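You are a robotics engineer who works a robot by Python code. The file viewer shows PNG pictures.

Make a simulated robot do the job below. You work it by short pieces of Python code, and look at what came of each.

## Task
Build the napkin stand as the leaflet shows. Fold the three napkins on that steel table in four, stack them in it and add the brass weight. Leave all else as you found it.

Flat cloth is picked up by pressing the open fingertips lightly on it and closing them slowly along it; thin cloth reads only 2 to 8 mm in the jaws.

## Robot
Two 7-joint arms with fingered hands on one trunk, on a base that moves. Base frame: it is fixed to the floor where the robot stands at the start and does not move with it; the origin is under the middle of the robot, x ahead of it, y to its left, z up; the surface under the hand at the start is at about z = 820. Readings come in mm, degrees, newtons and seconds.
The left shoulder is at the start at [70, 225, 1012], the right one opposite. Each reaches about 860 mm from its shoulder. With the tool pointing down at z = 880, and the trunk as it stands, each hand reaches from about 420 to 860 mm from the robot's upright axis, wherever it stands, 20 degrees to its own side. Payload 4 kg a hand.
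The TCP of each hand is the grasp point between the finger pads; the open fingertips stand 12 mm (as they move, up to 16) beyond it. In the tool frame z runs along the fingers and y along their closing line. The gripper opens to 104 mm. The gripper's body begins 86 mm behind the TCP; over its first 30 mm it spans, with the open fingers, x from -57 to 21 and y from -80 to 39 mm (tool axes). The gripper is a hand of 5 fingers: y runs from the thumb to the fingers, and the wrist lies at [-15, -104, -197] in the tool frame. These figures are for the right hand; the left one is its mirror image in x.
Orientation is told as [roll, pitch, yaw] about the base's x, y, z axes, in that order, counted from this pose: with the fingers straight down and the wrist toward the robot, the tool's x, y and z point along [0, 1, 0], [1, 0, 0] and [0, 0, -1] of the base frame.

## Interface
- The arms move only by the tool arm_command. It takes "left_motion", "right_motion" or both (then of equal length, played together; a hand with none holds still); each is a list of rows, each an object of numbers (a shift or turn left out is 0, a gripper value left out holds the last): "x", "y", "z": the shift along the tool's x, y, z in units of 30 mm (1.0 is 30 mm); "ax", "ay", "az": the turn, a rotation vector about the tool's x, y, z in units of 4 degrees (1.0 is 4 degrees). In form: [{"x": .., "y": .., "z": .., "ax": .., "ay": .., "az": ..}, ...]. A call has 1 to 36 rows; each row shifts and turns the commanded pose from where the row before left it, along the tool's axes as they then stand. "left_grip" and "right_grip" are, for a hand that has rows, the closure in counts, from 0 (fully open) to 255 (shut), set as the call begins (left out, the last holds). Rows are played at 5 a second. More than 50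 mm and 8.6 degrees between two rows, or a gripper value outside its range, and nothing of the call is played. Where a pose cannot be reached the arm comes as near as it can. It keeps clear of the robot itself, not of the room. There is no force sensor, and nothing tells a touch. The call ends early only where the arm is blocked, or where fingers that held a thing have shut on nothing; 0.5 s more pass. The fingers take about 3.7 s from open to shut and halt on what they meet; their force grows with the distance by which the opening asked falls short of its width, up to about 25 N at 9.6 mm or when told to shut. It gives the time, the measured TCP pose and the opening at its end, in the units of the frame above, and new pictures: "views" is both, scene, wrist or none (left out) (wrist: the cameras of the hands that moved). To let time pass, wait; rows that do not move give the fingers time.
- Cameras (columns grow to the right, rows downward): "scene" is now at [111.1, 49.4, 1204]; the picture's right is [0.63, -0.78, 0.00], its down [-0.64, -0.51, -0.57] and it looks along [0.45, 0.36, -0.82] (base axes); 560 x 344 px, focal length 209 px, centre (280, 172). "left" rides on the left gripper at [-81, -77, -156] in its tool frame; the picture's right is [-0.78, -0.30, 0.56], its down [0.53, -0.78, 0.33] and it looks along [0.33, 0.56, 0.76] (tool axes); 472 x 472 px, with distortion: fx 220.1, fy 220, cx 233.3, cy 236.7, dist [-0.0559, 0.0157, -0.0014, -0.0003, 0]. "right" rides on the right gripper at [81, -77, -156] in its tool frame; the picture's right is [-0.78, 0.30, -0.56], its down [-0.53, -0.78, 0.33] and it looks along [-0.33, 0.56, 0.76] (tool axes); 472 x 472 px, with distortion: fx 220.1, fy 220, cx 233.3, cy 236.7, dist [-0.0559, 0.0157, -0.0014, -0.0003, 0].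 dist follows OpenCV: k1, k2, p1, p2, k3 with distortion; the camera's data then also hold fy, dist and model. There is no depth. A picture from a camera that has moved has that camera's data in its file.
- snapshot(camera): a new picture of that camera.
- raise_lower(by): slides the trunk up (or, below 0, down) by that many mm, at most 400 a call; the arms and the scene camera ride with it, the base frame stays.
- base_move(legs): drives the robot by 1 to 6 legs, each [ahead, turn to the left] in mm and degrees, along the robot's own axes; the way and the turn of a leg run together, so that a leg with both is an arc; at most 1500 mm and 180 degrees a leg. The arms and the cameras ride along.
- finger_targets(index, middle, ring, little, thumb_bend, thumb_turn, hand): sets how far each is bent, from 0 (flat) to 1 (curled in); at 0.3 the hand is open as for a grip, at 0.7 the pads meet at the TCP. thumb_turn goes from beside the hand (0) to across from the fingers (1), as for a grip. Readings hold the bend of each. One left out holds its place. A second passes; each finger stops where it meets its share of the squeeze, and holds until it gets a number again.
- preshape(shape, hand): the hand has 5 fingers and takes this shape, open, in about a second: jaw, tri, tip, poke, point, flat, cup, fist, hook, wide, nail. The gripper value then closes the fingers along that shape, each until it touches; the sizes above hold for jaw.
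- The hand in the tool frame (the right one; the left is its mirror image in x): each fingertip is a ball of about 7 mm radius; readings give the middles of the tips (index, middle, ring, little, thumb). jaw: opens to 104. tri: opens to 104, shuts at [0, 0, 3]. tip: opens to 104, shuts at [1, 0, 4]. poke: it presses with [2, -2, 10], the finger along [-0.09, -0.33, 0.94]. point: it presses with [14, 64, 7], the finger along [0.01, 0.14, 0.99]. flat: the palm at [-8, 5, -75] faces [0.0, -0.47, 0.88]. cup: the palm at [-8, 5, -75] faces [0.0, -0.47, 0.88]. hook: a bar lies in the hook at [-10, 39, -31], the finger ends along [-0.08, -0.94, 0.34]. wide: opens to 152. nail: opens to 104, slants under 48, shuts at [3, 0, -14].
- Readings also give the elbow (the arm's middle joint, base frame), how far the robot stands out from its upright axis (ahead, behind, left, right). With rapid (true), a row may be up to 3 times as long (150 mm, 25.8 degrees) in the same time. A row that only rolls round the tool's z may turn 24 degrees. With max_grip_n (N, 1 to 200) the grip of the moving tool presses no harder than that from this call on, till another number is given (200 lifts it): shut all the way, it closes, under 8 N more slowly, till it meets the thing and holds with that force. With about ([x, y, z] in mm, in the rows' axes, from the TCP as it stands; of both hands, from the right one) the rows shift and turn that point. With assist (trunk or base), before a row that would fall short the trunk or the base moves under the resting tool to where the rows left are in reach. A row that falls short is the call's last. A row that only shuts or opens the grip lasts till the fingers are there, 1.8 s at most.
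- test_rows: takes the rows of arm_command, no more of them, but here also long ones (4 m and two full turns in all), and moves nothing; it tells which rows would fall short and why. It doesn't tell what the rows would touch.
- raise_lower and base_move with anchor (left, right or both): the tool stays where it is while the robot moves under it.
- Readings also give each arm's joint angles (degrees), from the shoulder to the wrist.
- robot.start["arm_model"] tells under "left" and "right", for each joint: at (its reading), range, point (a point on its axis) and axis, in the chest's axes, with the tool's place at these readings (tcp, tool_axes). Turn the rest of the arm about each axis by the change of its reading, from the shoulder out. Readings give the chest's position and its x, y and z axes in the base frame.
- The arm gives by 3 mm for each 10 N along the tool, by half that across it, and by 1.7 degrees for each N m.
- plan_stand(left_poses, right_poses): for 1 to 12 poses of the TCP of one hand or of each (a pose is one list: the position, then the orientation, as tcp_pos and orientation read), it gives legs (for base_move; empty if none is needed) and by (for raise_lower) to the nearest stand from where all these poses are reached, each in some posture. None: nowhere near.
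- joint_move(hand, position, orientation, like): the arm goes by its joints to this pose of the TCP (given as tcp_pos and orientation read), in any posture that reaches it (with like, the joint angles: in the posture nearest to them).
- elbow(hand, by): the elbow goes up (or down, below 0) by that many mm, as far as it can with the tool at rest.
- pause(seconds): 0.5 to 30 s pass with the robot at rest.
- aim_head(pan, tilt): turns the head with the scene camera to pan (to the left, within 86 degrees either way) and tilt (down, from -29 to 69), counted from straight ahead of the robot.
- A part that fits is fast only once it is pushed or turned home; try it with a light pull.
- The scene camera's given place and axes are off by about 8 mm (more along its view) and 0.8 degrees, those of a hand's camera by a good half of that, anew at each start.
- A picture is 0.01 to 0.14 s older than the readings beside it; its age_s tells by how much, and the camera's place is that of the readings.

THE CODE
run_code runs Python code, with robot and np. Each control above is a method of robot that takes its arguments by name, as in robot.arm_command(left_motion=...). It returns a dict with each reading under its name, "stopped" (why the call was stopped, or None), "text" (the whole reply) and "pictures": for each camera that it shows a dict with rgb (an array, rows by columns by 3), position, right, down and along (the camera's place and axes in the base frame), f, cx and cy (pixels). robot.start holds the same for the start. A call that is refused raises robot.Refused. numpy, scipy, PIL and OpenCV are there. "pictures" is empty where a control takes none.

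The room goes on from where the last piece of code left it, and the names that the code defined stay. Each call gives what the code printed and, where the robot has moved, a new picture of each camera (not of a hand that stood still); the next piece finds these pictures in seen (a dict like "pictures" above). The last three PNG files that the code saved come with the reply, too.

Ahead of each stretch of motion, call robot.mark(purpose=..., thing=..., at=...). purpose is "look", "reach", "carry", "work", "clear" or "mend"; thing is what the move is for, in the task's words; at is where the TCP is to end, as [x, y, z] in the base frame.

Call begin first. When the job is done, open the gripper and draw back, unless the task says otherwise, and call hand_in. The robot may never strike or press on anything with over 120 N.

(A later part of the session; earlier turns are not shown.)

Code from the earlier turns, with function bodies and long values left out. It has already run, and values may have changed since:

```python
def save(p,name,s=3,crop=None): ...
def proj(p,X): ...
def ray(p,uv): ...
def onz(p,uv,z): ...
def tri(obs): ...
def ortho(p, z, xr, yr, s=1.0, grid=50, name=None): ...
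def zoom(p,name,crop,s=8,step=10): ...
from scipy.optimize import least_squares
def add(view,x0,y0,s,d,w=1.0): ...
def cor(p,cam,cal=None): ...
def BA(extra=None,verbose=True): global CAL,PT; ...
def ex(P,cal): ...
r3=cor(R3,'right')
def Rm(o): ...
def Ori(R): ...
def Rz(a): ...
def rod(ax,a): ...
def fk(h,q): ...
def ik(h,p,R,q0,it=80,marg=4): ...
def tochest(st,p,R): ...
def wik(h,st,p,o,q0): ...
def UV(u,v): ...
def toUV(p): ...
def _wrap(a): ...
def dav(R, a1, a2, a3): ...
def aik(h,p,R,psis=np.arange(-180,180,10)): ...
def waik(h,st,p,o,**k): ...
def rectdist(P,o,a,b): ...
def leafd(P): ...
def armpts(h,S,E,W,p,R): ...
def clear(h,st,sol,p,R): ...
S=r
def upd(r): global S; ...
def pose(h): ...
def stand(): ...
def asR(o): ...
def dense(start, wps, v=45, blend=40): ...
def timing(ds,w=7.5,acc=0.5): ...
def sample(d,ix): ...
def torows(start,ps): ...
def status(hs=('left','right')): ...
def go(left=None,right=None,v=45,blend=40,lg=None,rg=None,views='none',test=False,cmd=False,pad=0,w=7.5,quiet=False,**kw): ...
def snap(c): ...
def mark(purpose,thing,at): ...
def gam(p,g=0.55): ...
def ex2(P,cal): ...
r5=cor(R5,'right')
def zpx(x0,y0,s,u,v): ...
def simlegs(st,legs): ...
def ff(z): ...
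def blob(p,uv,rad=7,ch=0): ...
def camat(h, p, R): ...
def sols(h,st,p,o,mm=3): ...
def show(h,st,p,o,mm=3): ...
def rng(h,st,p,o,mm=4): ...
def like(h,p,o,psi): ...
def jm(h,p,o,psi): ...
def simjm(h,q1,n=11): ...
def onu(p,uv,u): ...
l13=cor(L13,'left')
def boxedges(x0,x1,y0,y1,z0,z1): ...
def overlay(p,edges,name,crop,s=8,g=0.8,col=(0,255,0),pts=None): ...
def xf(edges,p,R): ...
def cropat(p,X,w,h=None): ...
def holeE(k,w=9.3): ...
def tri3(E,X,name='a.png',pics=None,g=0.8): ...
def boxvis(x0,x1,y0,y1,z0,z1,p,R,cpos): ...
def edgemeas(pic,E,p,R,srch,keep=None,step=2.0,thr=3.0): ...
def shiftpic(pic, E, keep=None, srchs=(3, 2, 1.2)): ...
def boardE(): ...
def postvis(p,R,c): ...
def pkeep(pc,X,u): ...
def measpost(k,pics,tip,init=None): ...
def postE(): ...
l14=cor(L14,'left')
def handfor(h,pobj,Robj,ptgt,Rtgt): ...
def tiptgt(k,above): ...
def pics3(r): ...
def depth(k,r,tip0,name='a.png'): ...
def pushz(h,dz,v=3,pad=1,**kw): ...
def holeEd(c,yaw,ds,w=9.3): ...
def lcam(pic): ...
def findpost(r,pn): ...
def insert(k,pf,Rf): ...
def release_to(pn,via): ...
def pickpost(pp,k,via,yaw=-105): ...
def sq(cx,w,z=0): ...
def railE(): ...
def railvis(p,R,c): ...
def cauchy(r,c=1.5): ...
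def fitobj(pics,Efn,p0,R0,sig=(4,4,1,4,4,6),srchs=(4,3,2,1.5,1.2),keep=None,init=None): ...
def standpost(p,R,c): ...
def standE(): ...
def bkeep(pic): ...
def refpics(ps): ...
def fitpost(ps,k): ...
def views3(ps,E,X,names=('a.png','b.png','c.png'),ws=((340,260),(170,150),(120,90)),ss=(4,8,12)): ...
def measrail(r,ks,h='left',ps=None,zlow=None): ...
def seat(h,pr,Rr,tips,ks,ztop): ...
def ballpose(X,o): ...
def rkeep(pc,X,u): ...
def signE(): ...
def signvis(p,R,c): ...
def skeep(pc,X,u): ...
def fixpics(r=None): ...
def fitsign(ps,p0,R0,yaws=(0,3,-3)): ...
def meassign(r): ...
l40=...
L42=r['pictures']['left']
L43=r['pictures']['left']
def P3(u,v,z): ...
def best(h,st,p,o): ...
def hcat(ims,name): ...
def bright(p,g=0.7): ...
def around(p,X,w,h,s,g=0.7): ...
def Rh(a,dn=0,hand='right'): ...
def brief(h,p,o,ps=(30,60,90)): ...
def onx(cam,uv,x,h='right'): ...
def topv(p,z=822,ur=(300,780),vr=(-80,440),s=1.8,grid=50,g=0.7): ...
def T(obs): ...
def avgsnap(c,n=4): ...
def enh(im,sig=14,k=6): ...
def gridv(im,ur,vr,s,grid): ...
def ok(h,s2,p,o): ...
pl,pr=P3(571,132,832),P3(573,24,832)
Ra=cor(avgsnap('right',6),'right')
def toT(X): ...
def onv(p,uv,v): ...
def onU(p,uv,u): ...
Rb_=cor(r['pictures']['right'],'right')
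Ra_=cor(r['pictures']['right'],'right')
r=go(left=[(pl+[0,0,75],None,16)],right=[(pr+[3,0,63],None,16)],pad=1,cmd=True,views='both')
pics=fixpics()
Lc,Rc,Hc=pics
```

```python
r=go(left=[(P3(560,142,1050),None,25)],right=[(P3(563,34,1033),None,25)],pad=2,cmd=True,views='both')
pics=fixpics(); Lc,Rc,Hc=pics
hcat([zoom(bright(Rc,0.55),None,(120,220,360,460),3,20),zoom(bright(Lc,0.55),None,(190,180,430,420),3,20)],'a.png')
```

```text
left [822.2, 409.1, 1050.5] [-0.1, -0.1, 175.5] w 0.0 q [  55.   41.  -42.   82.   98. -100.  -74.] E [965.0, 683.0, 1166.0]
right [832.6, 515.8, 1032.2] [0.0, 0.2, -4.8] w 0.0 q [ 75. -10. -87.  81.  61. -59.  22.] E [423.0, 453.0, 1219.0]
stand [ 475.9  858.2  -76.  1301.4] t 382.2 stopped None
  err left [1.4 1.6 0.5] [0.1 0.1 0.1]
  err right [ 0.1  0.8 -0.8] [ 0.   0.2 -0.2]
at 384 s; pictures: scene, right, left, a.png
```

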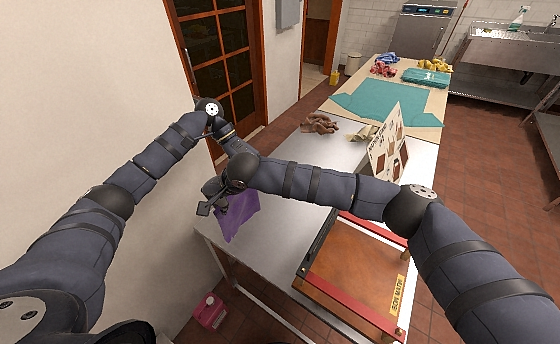

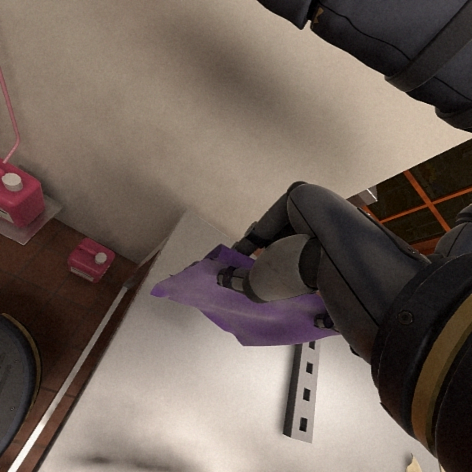

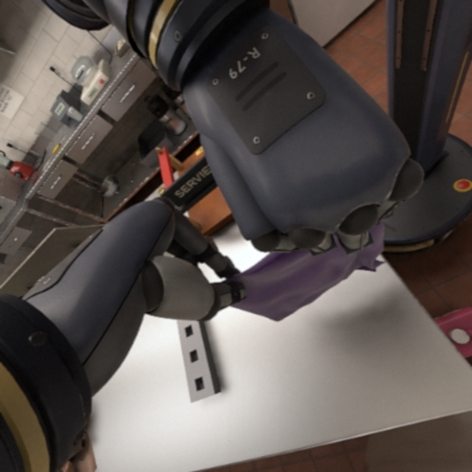

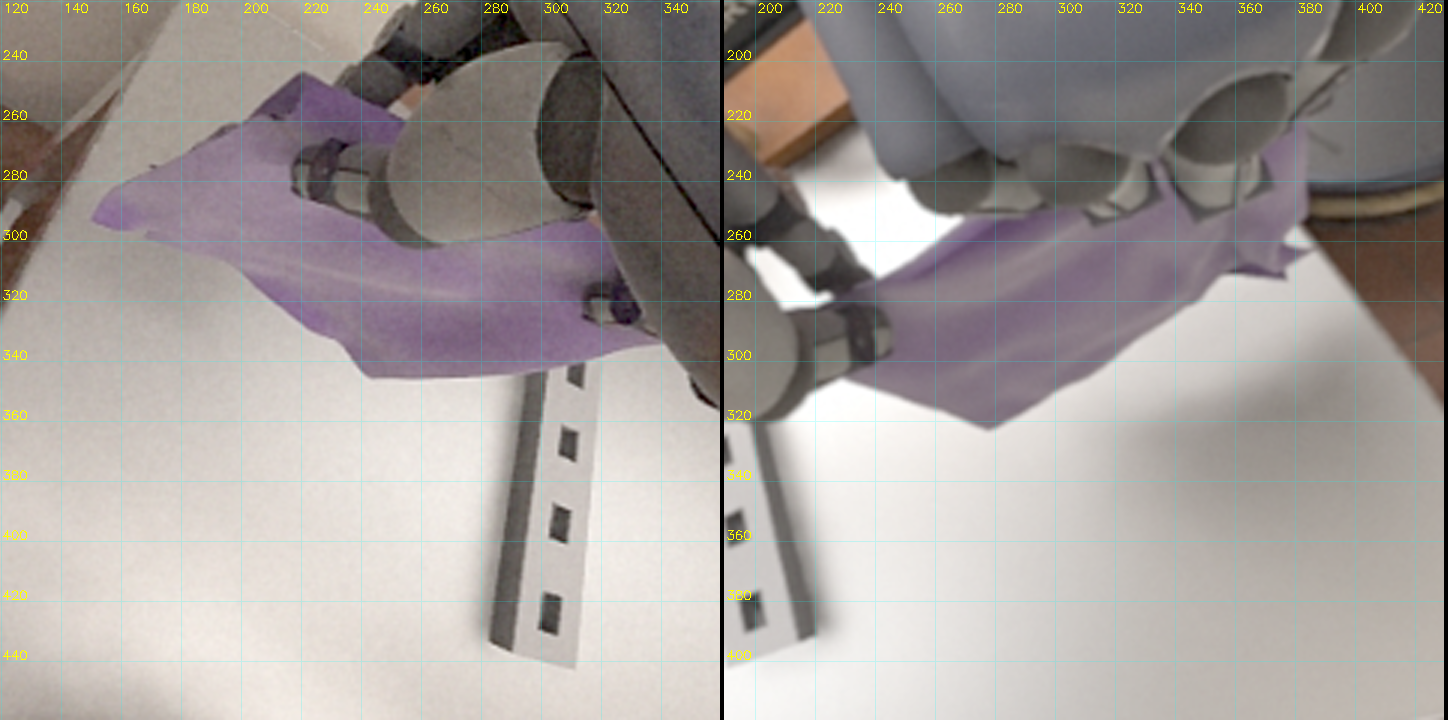

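```python
zoom(bright(Hc,0.6),'a.png',(205,175,275,255),12,10)
T([(Rc,(150,292)),(Hc,(227.5,243))]); T([(Rc,(243,345)),(Hc,(261,209))])
T([(Lc,(278,323)),(Hc,(261,209))]); T([(Lc,(278,323)),(Rc,(243,345))]); T([(Lc,(386,263)),(Hc,(219,230))])
```

```text
u,v,z [544.9   6.2] 895.1 [[-0.19, -0.19], [0.09, -0.07]]
u,v,z [537.2 173.1] 883.4 [[-0.05, 0.01], [-0.0, -0.02]]
u,v,z [569.8 205.9] 814.1 [[-2.05, 0.29], [-0.62, 0.68]]
u,v,z [560.  215.5] 807.7 [[-7.27, -2.79], [-3.87, -6.57]]
u,v,z [583.5  17.1] 922.8 [[0.98, -0.02], [0.28, -0.12]]
at 384 s; pictures: a.png
```

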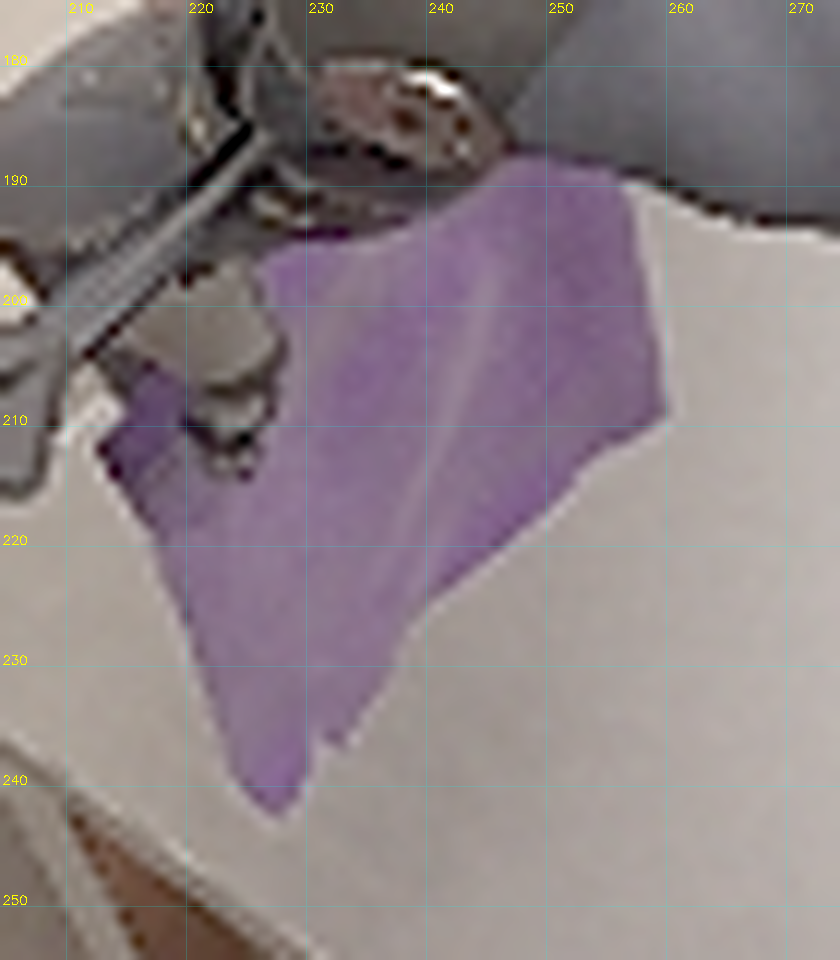

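```python
def pair(u,v,z,tilt=0,dz=20,dv=108,sp=None):
    a=[P3(u,v+dv/2,z+dz/2),[0,tilt,-184.6]]; b=[P3(u+2,v-dv/2,z-dz/2),[0,-tilt,-4.6]]
    if sp: a.append(sp); b.append(sp)
    return tuple(a),tuple(b)
W=[pair(520,110,1172),pair(252,162,1172),pair(262,162,1060)]
go(left=[w[0] for w in W],right=[w[1] for w in W],v=40,blend=50,test=True,cmd=True)
for a in [(268,162,1010,0,20),(235,162,968,5,18),(170,162,912,15,12),(112,162,868,25,4),(70,162,868,25,4)]:
    l_,r_=pair(*a); brief('left',*l_,(50,80,110)); brief('right',*r_,(50,80,110))
```

```text
rows 14 TEST: every row is in reach
left fingertips at the last pose, as now bent (base frame): [[515.0, 361.0, 1067.0], [520.0, 350.0, 1130.0], [521.0, 334.0, 1137.0], [521.0, 322.0, 1141.0], [529.0, 358.0, 1067.0]]
right fingertips at the last pose, as now bent (base frame): [[534.0, 467.0, 1046.0], [526.0, 458.0, 1108.0], [523.0, 442.0, 1116.0], [520.0, 430.0, 1120.0], [520.0, 467.0, 1046.0]]
left d 525 50 q[59, 8, -57, 77, 82, -84, -52] Ez1140 | 80 q[76, 14, -84, 77, 105, -65, -53] Ez1225 | 110 q[94, 11, -112, 77, 135, -48, -64] Ez1319
right d 335 50 q[35, 34, -48, 124, 57, -78, -6] Ez1076 | 80 q[65, 44, -83, 124, 64, -54, 9] Ez1198 | 110 q[99, 39, -121, 124, 63, -30, 27] Ez1332
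left d 538 50 q[57, 2, -61, 73, 74, -81, -50] Ez1130 | 80 q[74, 7, -87, 73, 98, -63, -49] Ez1209 | 110 q[91, 4, -114, 73, 127, -46, -57] Ez1297
right d 332 50 q[20, 39, -40, 125, 58, -69, -17] Ez1059 | 80 q[52, 53, -79, 125, 61, -45, -1] Ez1172 | 110 q[92, 47, -125, 125, 50, -22, 27] Ez1297
left d 576 50 q[56, -11, -69, 59, 63, -79, -47] Ez1128 | 80 q[70, -9, -93, 59, 88, -64, -43] Ez1191 | 110 q[84, -12, -116, 59, 116, -49, -47] Ez1261
right d 353 50 q[-6, 40, -17, 120, 72, -59, -48] Ez1044 | 80 q[16, 61, -51, 120, 79, -33, -38] Ez1138 | 110 q[72, 64, -118, 120, 77, -7, -22] Ez1242
left d 629 
right d 404 50 q[-19, 33, 0, 109, 91, -64, -78] Ez1032 | 80 q[-13, 56, -23, 109, 111, -39, -84] Ez1110 | 110 q[30, 71, -80, 109, 160, -21, -121] Ez1195
left d 649 
right d 412 50 q[-22, 30, 9, 107, 93, -71, -83] Ez1031 | 80 q[-22, 54, -10, 107, 113, -47, -89] Ez1110 | 110 q[7, 74, -55, 107, 152, -29, -117] Ez1196
at 384 s; pictures: scene
```

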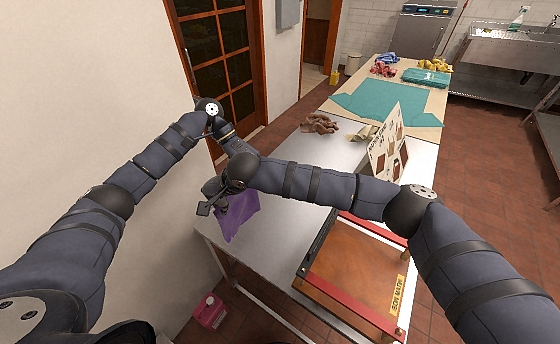

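```python
s2=stand().copy(); s2[2]=-88
for a in [(252,162,1172),(268,162,1010,0,20),(170,162,912,10,14),(112,162,868,18,6),(70,162,868,18,6)]:
    l_,r_=pair(*a); print(a,ok('left',s2,*l_),ok('right',s2,*r_))
mark('carry','purple napkin',P3(112,162,868))
l_,r_=pair(520,105,1172)
r=go(left=[l_],right=[r_],v=40,cmd=True,quiet=True)
r=upd(robot.base_move(legs=[[0,-12]])); print(r['stopped']); status()
W=[pair(250,162,1172),pair(258,162,1065)]
r=go(left=[w[0] for w in W],right=[w[1] for w in W],v=32,blend=35,pad=2,views='both')
if r:
    pics=fixpics(); Lc,Rc,Hc=pics
    hcat([zoom(bright(Rc,0.55),None,(100,200,380,472),3,20),around(Hc,P3(250,162,950),110,120,6)],'a.png')
```

```text
(252, 162, 1172) 476:30..120 363:30..140
(268, 162, 1010, 0, 20) 476:10..130 381:0..140
(170, 162, 912, 10, 14) 526:0..140 384:-20..120
(112, 162, 868, 18, 6) 575:10..140 416:-20..130
(70, 162, 868, 18, 6) 595:30..120 419:-10..130
None
left [679.5, 342.2, 1182.4] [-0.1, -0.2, 163.3] w 0.0 q [  74.   38.  -49.   82.  108. -104.  -61.] E [905.0, 542.0, 1239.0]
right [711.2, 445.3, 1161.3] [0.0, 0.2, -16.6] w 0.0 q [ 97.  -2. -87.  90.  82. -59.  25.] E [297.0, 455.0, 1340.0]
stand [ 476.1  858.4  -87.8 1300.3] t 387.8 stopped None
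left [513.6, 357.8, 1074.7] [-0.1, -0.1, 175.0] w 0.0 q [ 64.  26. -58.  92.  91. -80. -39.] E [844.0, 524.0, 1179.0]
right [523.9, 465.5, 1054.9] [-0.2, 0.0, -4.6] w 0.0 q [ 82.  32. -91. 118.  79. -52.   4.] E [109.0, 485.0, 1261.0]
stand [ 475.8  858.2  -87.9 1300.9] t 391.3 stopped None
  err left [-0.2 -0.2 -0.3] [ 0.1  0.1 -0.4]
  err right [-0.6  0.  -0.1] [-0.2  0.   0. ]
at 393 s; pictures: scene, right, left, a.png
```

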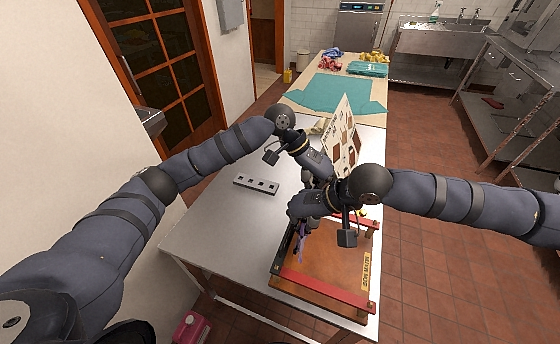

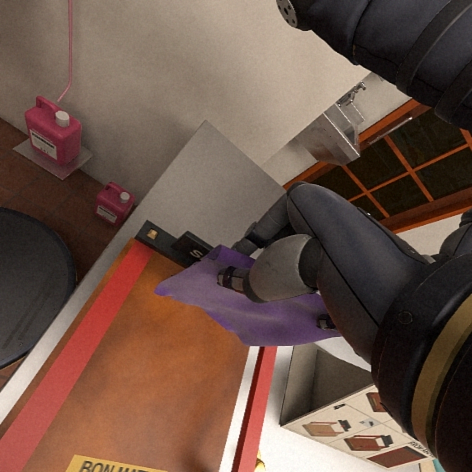

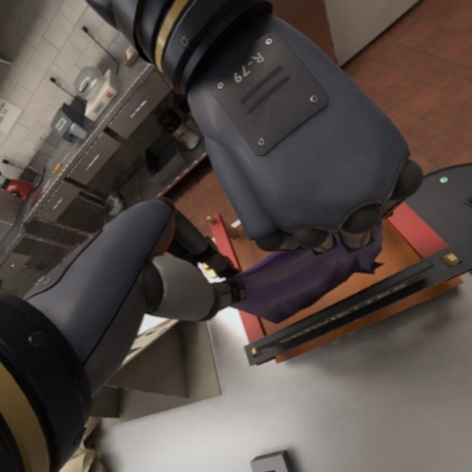

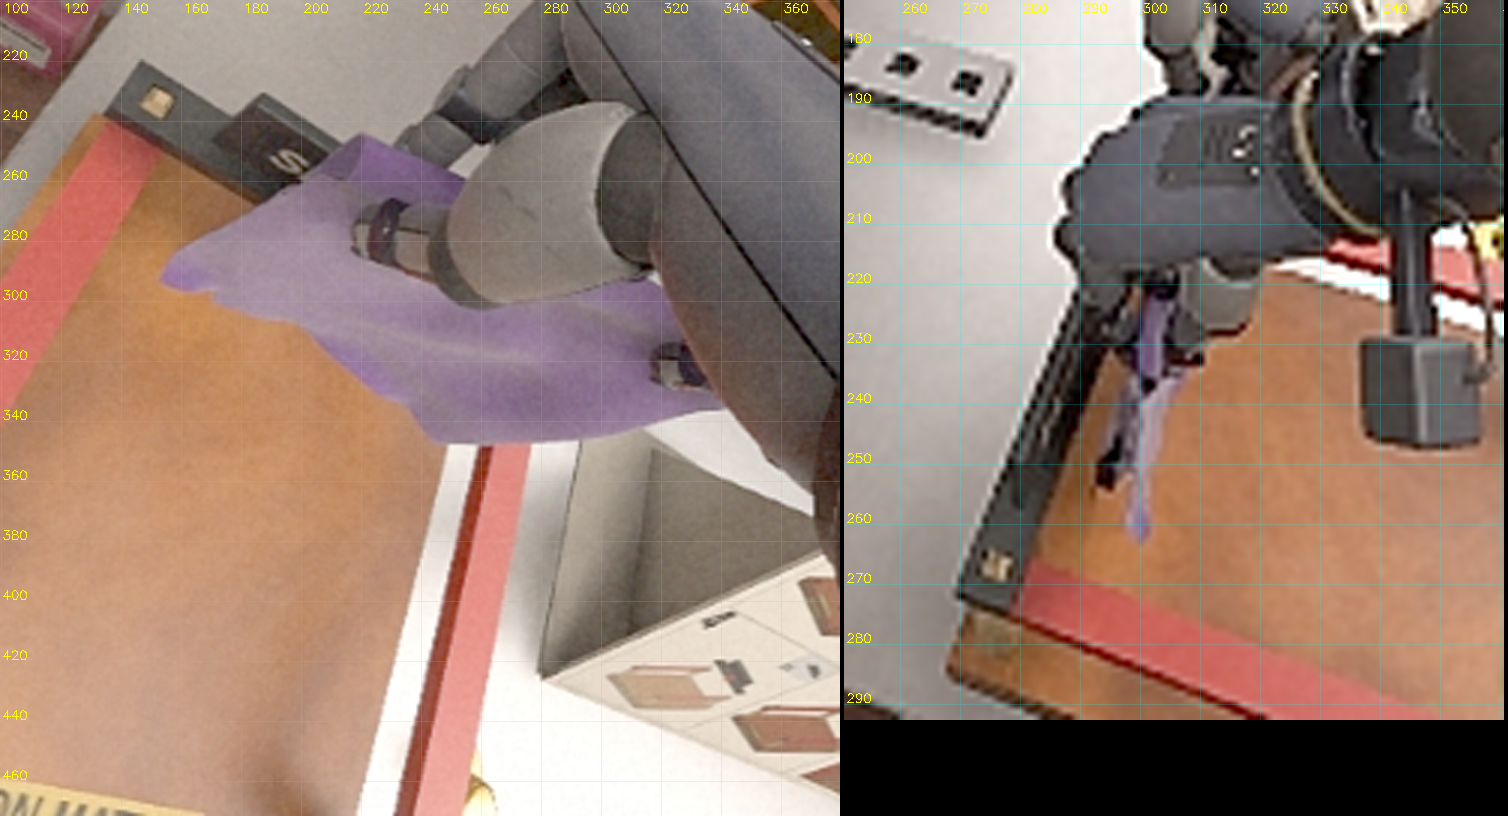

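```python
W=[pair(270,162,1030,0,20,sp=14),pair(266,162,1000,0,20,sp=12),pair(235,162,974,3,19,sp=16),pair(172,162,918,10,14,sp=18),pair(110,162,873,18,6,sp=14)]
r=go(left=[w[0] for w in W],right=[w[1] for w in W],blend=15,pad=1,views='both',cmd=True)
if r:
    pics=fixpics(); Lc,Rc,Hc=pics
    hcat([topv(p,852,(20,330),(20,310),1.55,20) for p in (Lc,Rc,Hc)],'a.png')
```

```text
left [365.3, 369.7, 876.2] [0.2, 17.9, 175.4] w 0.0 q [ 61.  -5. -84.  60.  72. -67. -34.] E [668.0, 507.0, 1145.0]
right [376.3, 477.2, 870.4] [0.0, -17.7, -4.6] w 0.0 q [ 48.  58. -90. 107. 117. -24. -75.] E [-11.0, 628.0, 1173.0]
stand [ 475.6  858.2  -87.9 1300.4] t 397.3 stopped None
  err left [-1.  -0.2  0.2] [-0.2  0.1 -0.1]
  err right [-0.7 -0.2  0.4] [0.  0.3 0. ]
at 397 s; pictures: scene, right, left, a.png
```

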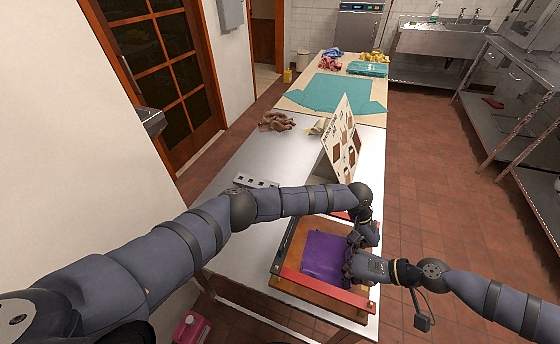

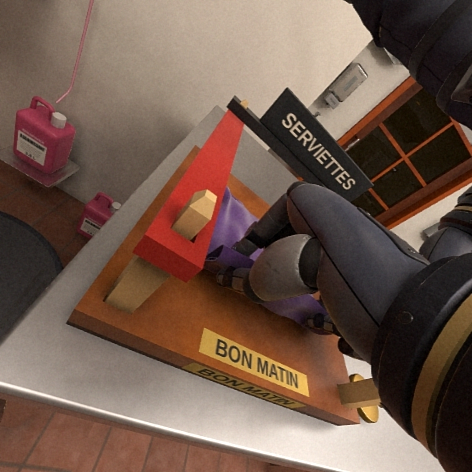

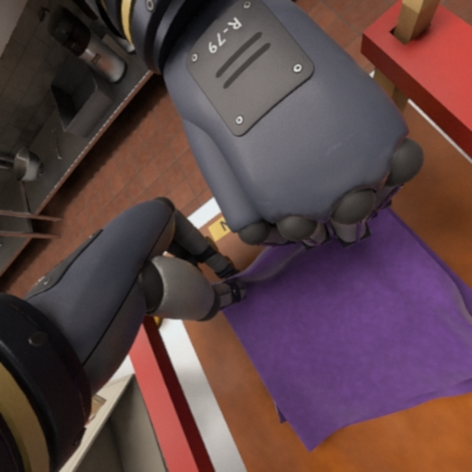

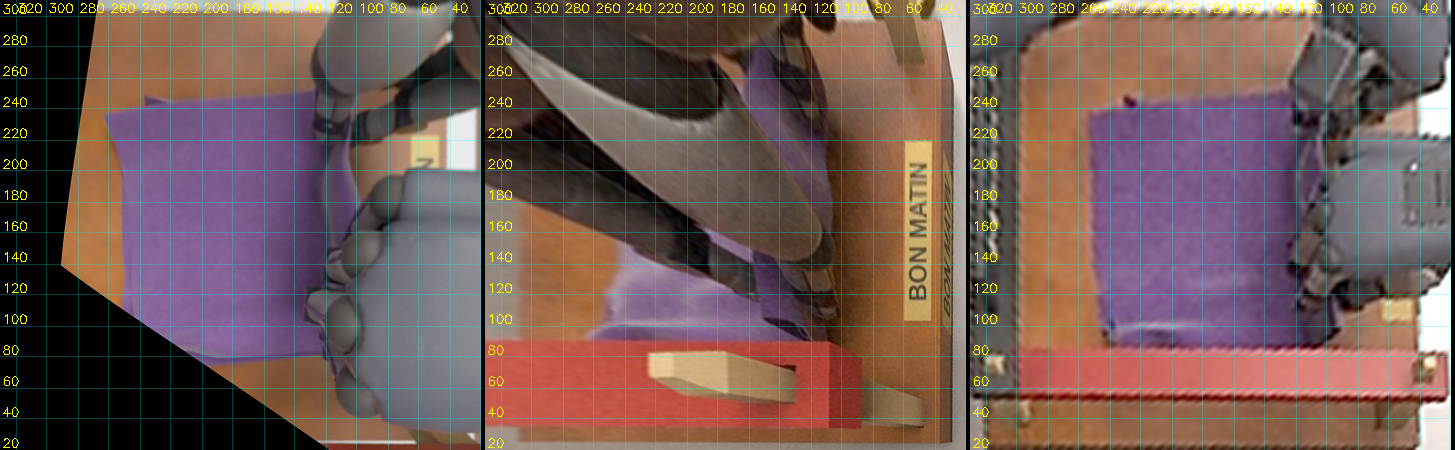

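```python
l_,r_=pair(102,162,868,20,4)
r=go(left=[l_],right=[r_],v=8,cmd=True,quiet=True)
mark('clear','purple napkin',P3(75,162,1000))
r=upd(robot.arm_command(left_motion=[{'x':0}]*3,right_motion=[{'x':0}]*3,left_grip=215,right_grip=215,max_grip_n=200))
W=[pair(72,162,873,20,2,sp=10),pair(70,162,960,15,0,sp=25),pair(75,162,1040,8,0,sp=35)]
r=go(left=[w[0] for w in W],right=[w[1] for w in W],blend=10,pad=1,views='both',cmd=True)
if r:
    pics=fixpics(); Lc,Rc,Hc=pics
    hcat([topv(p,852,(20,330),(20,310),1.55,20) for p in (Lc,Rc,Hc)],'a.png')
    hcat([around(Lc,P3(165,162,850),200,200,3),around(Rc,P3(165,162,850),200,200,3)],'b.png')
```

```text
left [331.0, 372.6, 1040.4] [-0.1, 7.9, 175.2] w 16.5 q [ 78.  -1. -83.  73.  89. -67. -26.] E [692.0, 473.0, 1236.0]
right [341.1, 480.6, 1039.9] [0.0, -7.9, -4.8] w 17.8 q [ 72.  71. -86. 128. 102. -44. -37.] E [-47.0, 647.0, 1262.0]
stand [ 475.1  858.3  -87.9 1300.1] t 402.6 stopped None
  err left [-0.4 -0.1  0.4] [ 0.1  0.1 -0.2]
  err right [-1.   0.4 -0.1] [ 0.   0.1 -0.2]
at 403 s; pictures: scene, right, left, a.png, b.png
```

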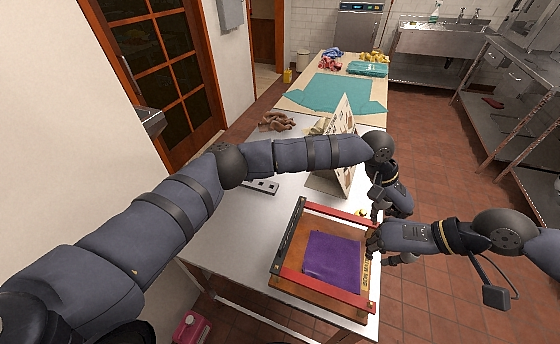

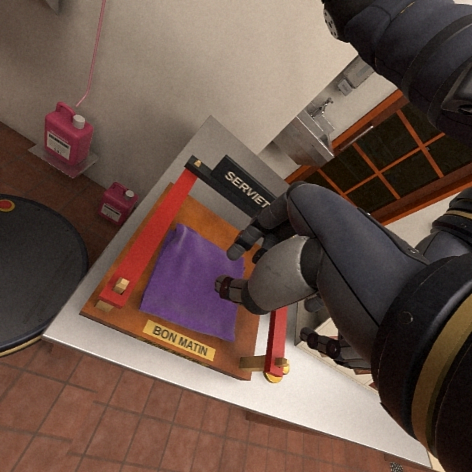

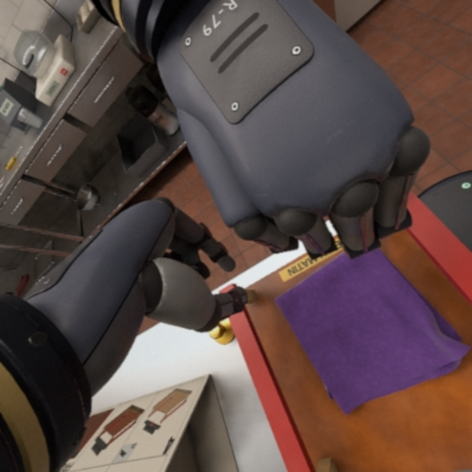

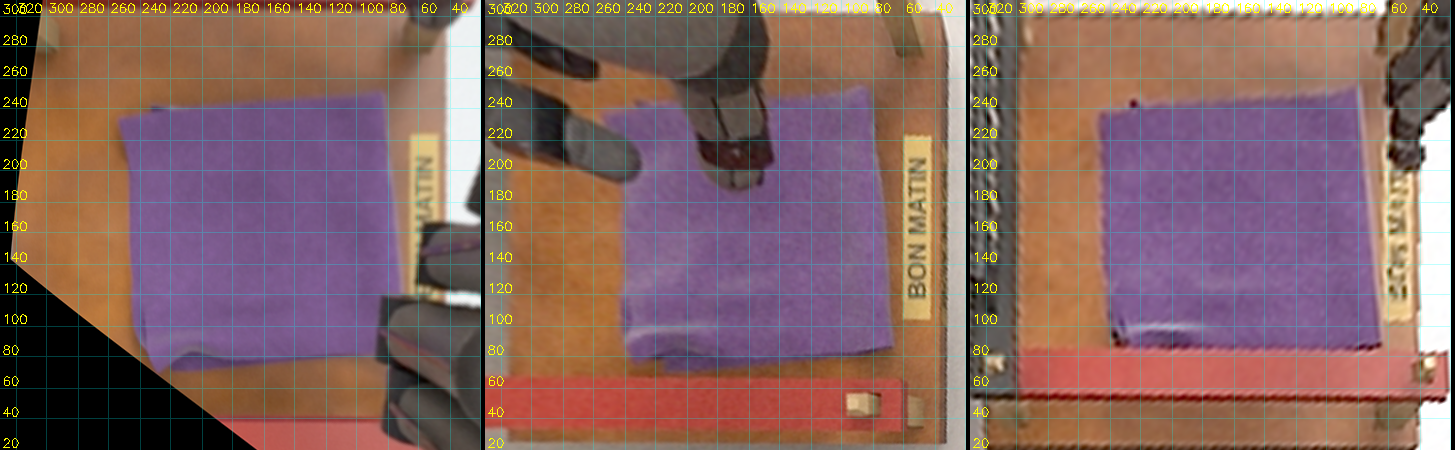

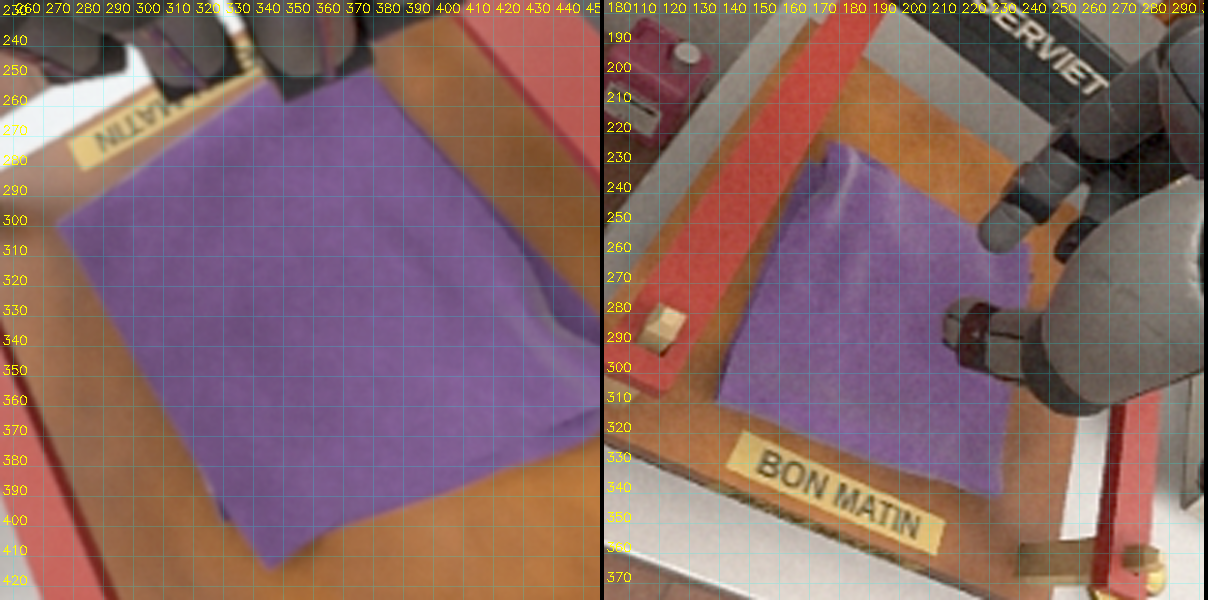

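```python
l43=lcam(L43); l42=lcam(L42)
Xb=P3(630,880,840); Xc=P3(400,900,845)
hcat([around(l40,Xb,130,130,6,0.6),around(l42,Xb,140,130,5,0.6)],'a.png')
hcat([around(l40,Xc,160,110,5,0.9),around(r5,P3(300,930,840),140,220,4,0.9)],'b.png')
hcat([around(l14,Xb,100,100,7,0.6),around(r3,Xb,80,80,8,0.6)],'c.png')
```

```text
at 403 s; pictures: a.png, b.png, c.png
```

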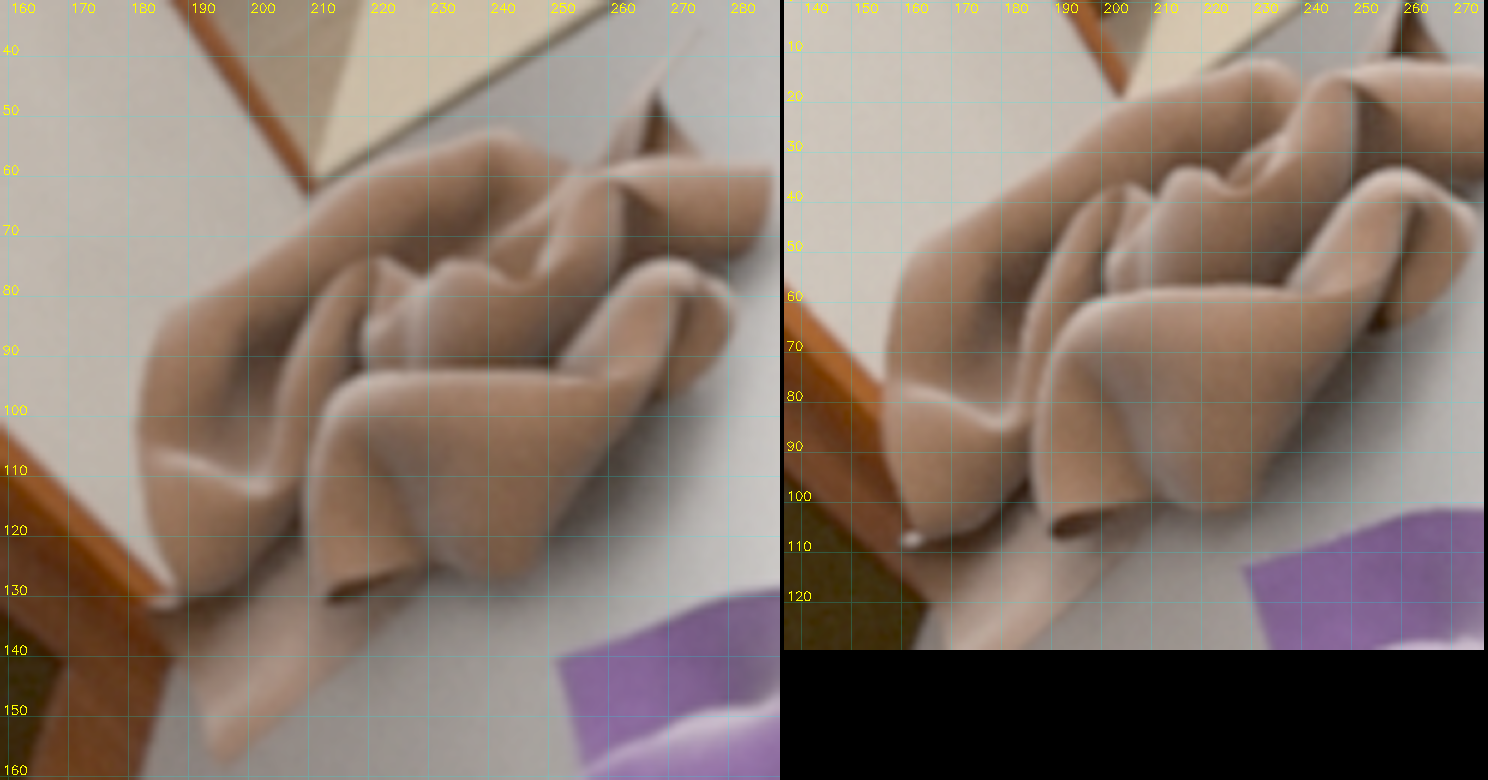

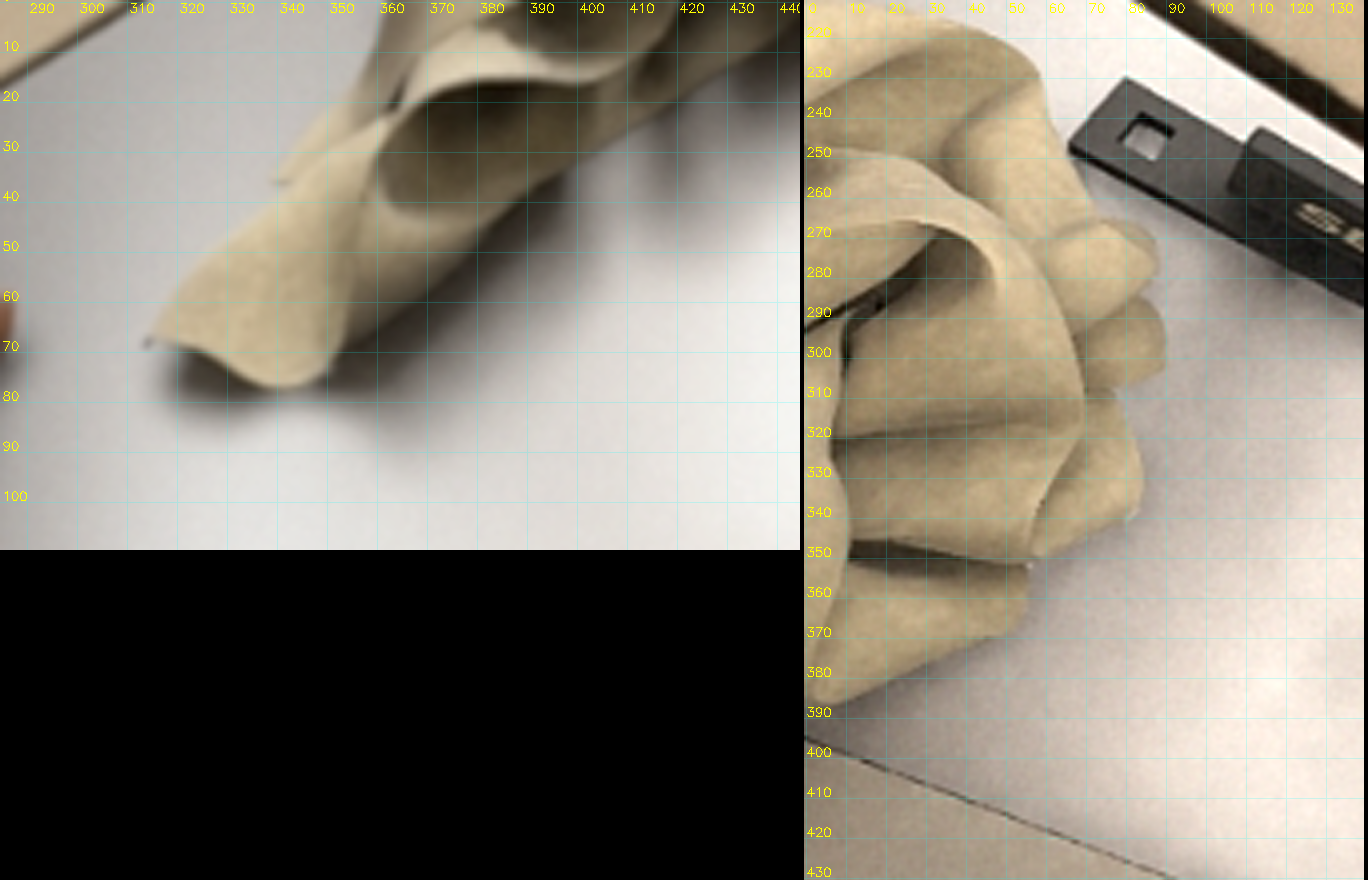

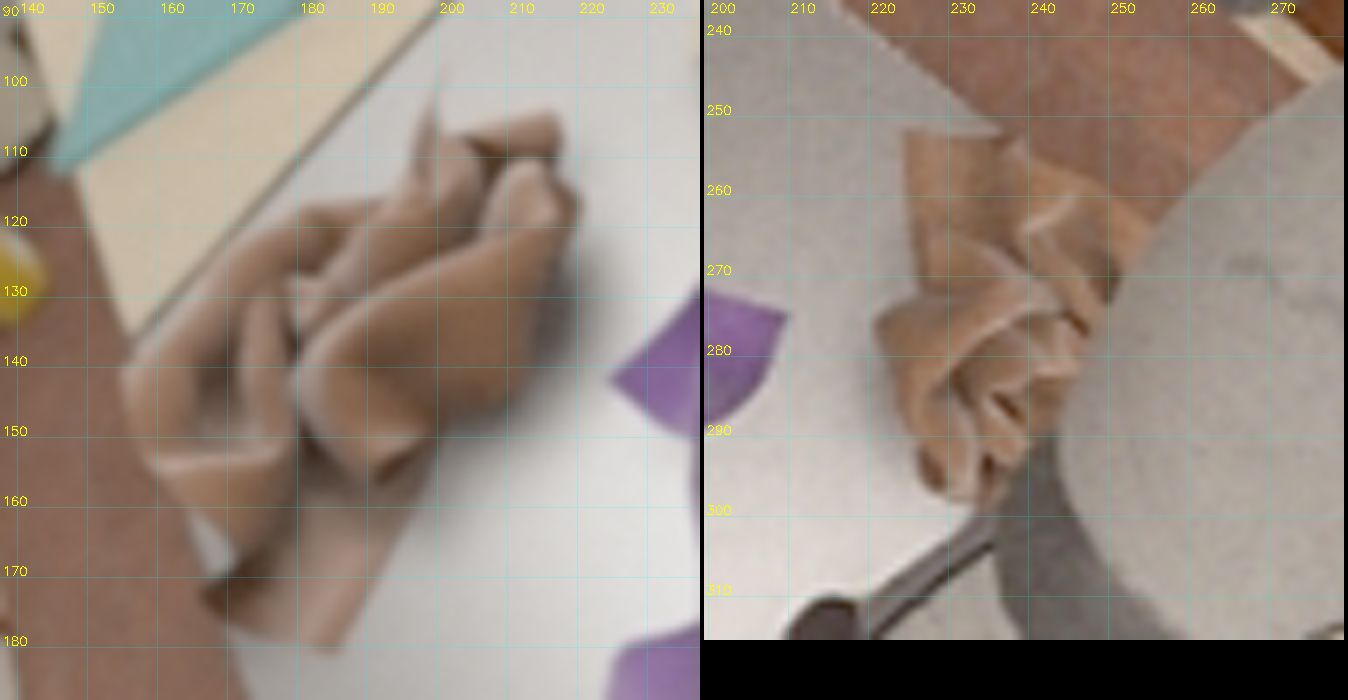

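```python
hcat([around(l43,Xb,150,130,5,0.6),around(l43,P3(470,850,835),120,100,6,0.9)],'a.png')
hcat([around(l13,Xb,70,70,9,0.6),around(l14,P3(470,850,835),80,80,9,0.9)],'b.png')
T([(l40,(277,35)),(l14,(201.5,96))]); T([(l40,(268,45)),(l14,(199.5,101))])
T([(l40,(196,158)),(l14,(185.5,181))])
for z in (821,830,840): print(z,toT(np.ravel(onz(l40,(313,69),z))).round())
print(toT(l40['position']),toT(l43['position']),toT(l14['position']),toT(l13['position']))
```

```text
u,v,z [534.3 978.8] 844.3 [[-0.69, -1.8], [0.8, 0.78]]
u,v,z [546.4 952.6] 850.1 [[-0.83, -1.98], [0.93, 0.88]]
u,v,z [694.5 774.8] 819.7 [[-0.81, -1.01], [0.85, 0.49]]
821 [473. 877. 821.]
830 [470. 864. 830.]
840 [467. 849. 840.]
[ 396.89  516.69 1060.52] [ 393.93  555.08 1042.49] [ 524.79  311.26 1140.48] [ 391.83  167.36 1215.71]
at 403 s; pictures: a.png, b.png
```

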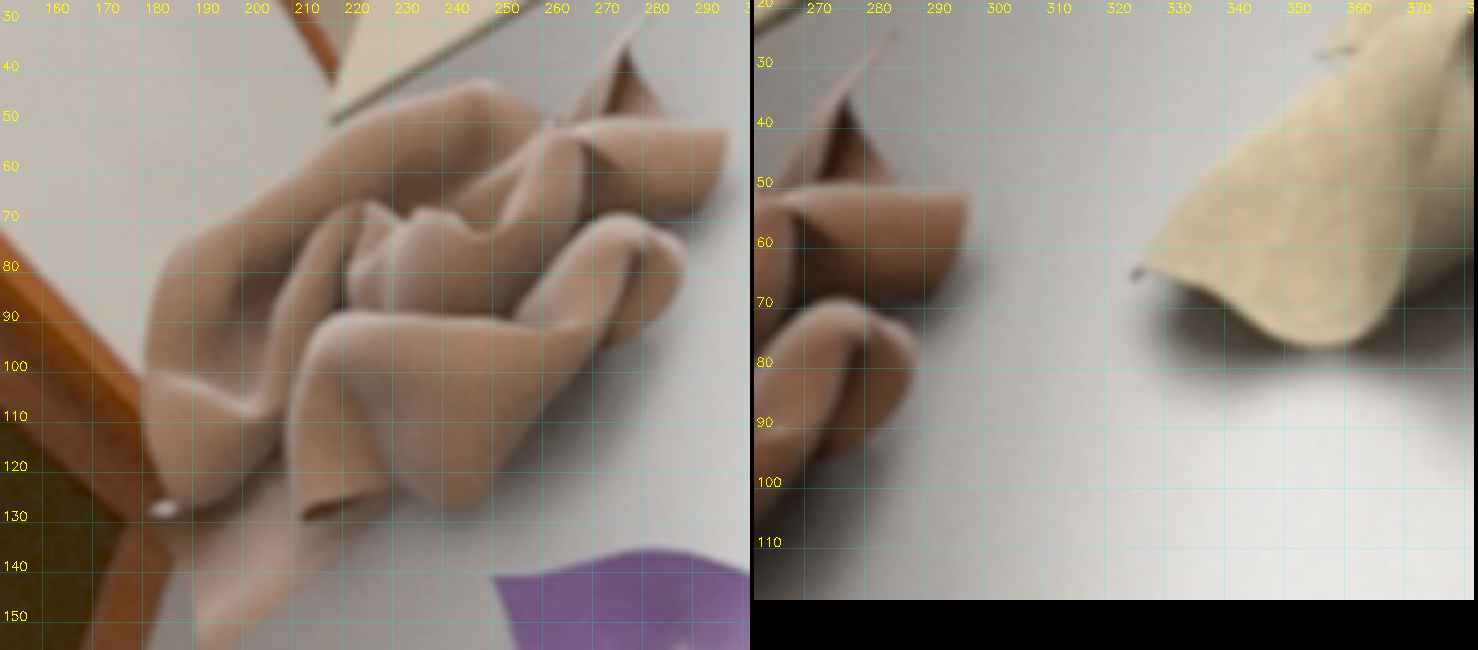

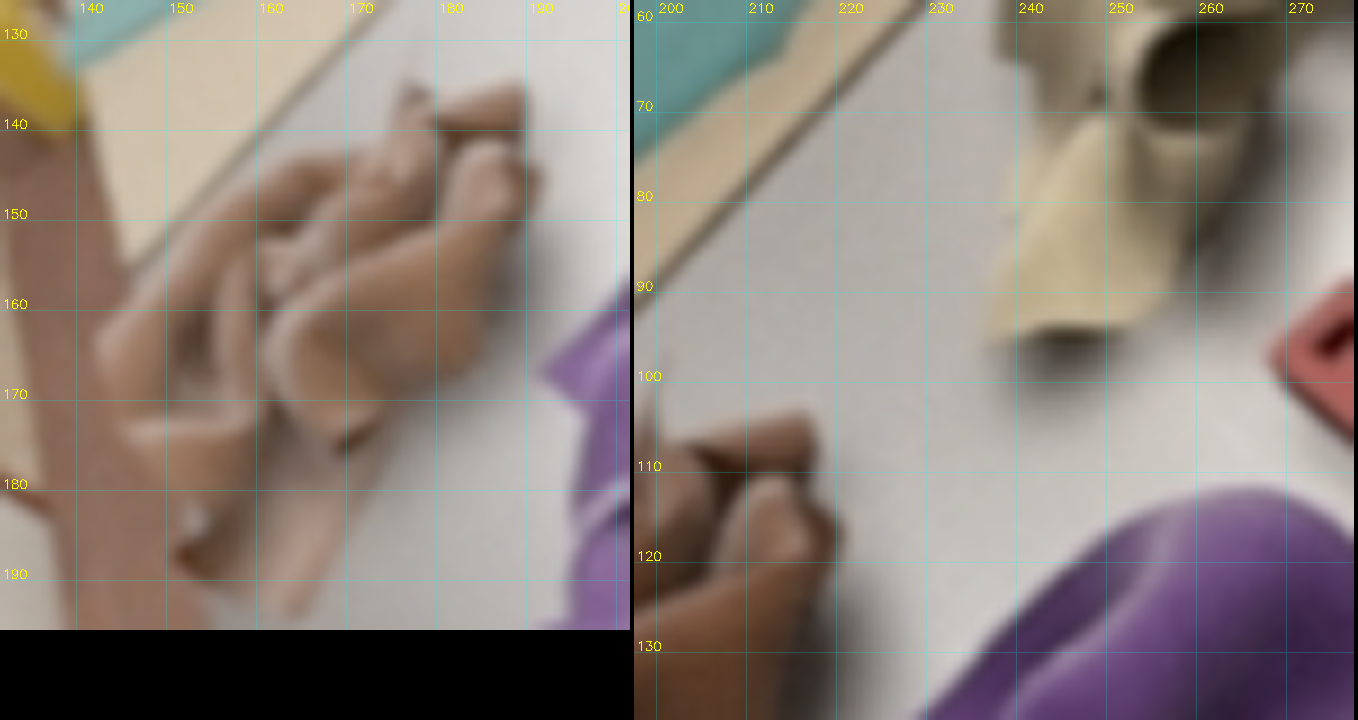

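```python
def okc(h,s2,p,o):
    out,d=sols(h,s2,p,o,3)
    c=[(x[0],)+clear(h,s2,x,p,asR(o))[:2] for x in out]; g=[x for x in c if x[1]>25 and x[2]>15]
    return '%d:%s'%(d,('%d..%d/%d'%(g[0][0],g[-1][0],max(x[1] for x in g)) if g else ('x' if out else '-')))
for v0 in (1130,1200,1270):
  for hd in (-25,-12,0):
    for cz in (1150,1250):
        s2=[*UV(-255,v0)[:2],hd,cz]
        print(v0,hd,cz,[okc('left',s2,P3(458,878,832),[0,0,yw]) for yw in (-5,15,35,55)])
for v0 in (1130,1200,1270):
  for hd in (15,30,45):
        s2=[*UV(-255,v0)[:2],hd,1200]
        print(v0,hd,[okc('right',s2,P3(540,970,842),o) for o in ([0,0,10],[0,-20,10],[0,-20,35],[0,-20,60])])
```

```text
1130 -25 1150 ['487:x', '483:x', '494:-20..-20/55', '518:-20..0/75']
1130 -25 1250 ['521:x', '517:x', '527:-20..-10/45', '550:-20..0/65']
1130 -12 1150 ['527:x', '525:x', '538:-20..-20/41', '563:-20..-10/56']
1130 -12 1250 ['558:x', '557:x', '569:-20..-20/31', '593:-20..0/50']
1130 0 1150 ['571:x', '571:x', '585:-20..-20/28', '610:-20..-10/41']
1130 0 1250 ['600:x', '600:x', '613:x', '638:-20..0/32']
1200 -25 1150 ['503:x', '494:-20..-20/43', '500:-20..-20/70', '520:-20..10/94']
1200 -25 1250 ['536:x', '528:-20..-20/31', '533:-20..0/60', '552:-20..20/82']
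1200 -12 1150 ['539:x', '532:-20..-20/31', '541:-20..0/57', '562:-20..10/78']
1200 -12 1250 ['569:x', '563:x', '571:-20..0/48', '592:-20..10/67']
1200 0 1150 ['580:x', '575:x', '585:-20..-10/43', '607:-20..10/62']
1200 0 1250 ['609:x', '604:x', '613:-20..-10/36', '635:-20..140/49']
1270 -25 1150 ['528:-20..-20/28', '515:-20..0/50', '516:-20..20/79', '532:-20..30/106']
1270 -25 1250 ['560:x', '547:-20..-10/40', '548:-20..20/69', '563:-20..40/96']
1270 -12 1150 ['559:x', '548:-20..-10/39', '552:-20..10/68', '570:-20..30/92']
1270 -12 1250 ['589:x', '578:-20..-20/29', '582:-20..10/58', '599:-20..140/82']
1270 0 1150 ['597:x', '588:-20..-20/28', '593:-20..10/56', '613:-20..140/76']
1270 0 1250 ['625:x', '616:x', '621:-20..20/46', '640:-20..140/59']
1130 15 ['655:-', '613:-20..140/145', '619:-20..140/168', '660:-']
1130 30 ['598:-20..140/165', '557:-20..130/145', '566:-20..130/168', '608:-20..140/221']
1130 45 ['549:-20..130/165', '509:-20..130/145', '523:-20..130/168', '569:-20..130/221']
1200 15 ['691:-', '649:-', '649:-', '684:-']
1200 30 ['632:-20..140/165', '592:-20..140/145', '593:-20..140/168', '629:-20..140/221']
1200 45 ['580:-20..130/165', '540:-20..130/145', '545:-20..130/168', '585:-20..140/221']
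1270 15 ['732:-', '691:-', '684:-', '713:-']
1270 30 ['672:-', '632:-20..140/145', '626:-20..140/168', '657:-']
1270 45 ['617:-20..140/165', '578:-20..140/145', '575:-20..130/168', '608:-20..140/221']
at 403 s; pictures: none, as the robot has not moved
```

```python
def fitlegs(st,tgt,mk,x0):
    def f(x):
        e=simlegs(st,mk(x))[-1]; return np.r_[toUV(e[:2])-tgt[:2],(e[2]-tgt[2])*5,0.01*(np.array(x)-x0)]
    x=least_squares(f,x0).x; return [[float(round(a,1)),float(round(b,1))] for a,b in mk(x)]
def report(st,legs):
    tr=simlegs(st,legs); q=toUV(tr[:,:2])
    dl=min(np.linalg.norm(q-c,axis=1).min() for c in ([50,16],[50,1050],[50,1130],[725,35]))
    dt=np.hypot(np.maximum(0,np.maximum(-q[:,0],q[:,0]-736)),np.maximum(0,-q[:,1])).min()
    print(legs,'legs clr',round(dl),'top clr',round(dt),'u range',q[:,0].min().round(),q[:,0].max().round(),'v',q[:,1].min().round())
    print([ (q[i].round().tolist(),round(tr[i,2])) for i in range(0,len(tr),40)])
st=stand()
legsA=fitlegs(st,np.array([-272,1130,25.]),lambda x:[[0,-107],[x[0],0],[700,100],[x[1],0],[x[2],x[3]]],[120,900,300,120])
report(st,legsA)
s2=[*UV(-272,1130)[:2],25,1200]
for hd in (20,28,36):
    s2[2]=hd; print(hd,[okc('right',s2,P3(460,880,832),[0,0,yw]) for yw in (-20,5,30,55,80)],[okc('right',s2,P3(540,970,842),[0,-15,yw]) for yw in (-20,5,30,55,80)])
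```

```text
[[0.0, -107.0], [171.6, 0.0], [700.0, 100.0], [933.6, 0.0], [272.2, 119.9]] legs clr 314 top clr 272 u range -466.0 179.0 v -317.0
[([179.0, -280.0], -88), ([179.0, -280.0], -195), ([10.0, -310.0], -195), ([-462.0, 83.0], -95), ([-466.0, 1016.0], -95), ([-272.0, 1130.0], 25)]
20 ['665:-', '639:-20..140/59', '633:-20..140/83', '650:-', '684:-'] ['650:-', '618:-20..140/150', '619:-20..140/160', '652:-', '707:-']
28 ['633:20..120/32', '608:-20..140/70', '602:-20..140/83', '619:-20..140/89', '653:-'] ['619:-20..140/113', '588:-20..140/150', '590:-20..140/160', '624:-20..140/203', '680:-']
36 ['602:0..140/45', '577:-20..140/71', '573:-20..130/83', '590:-20..140/89', '625:-20..120/123'] ['590:-20..140/118', '560:-20..130/150', '564:-20..130/160', '600:-20..140/203', '656:-']
at 403 s; pictures: none, as the robot has not moved
```

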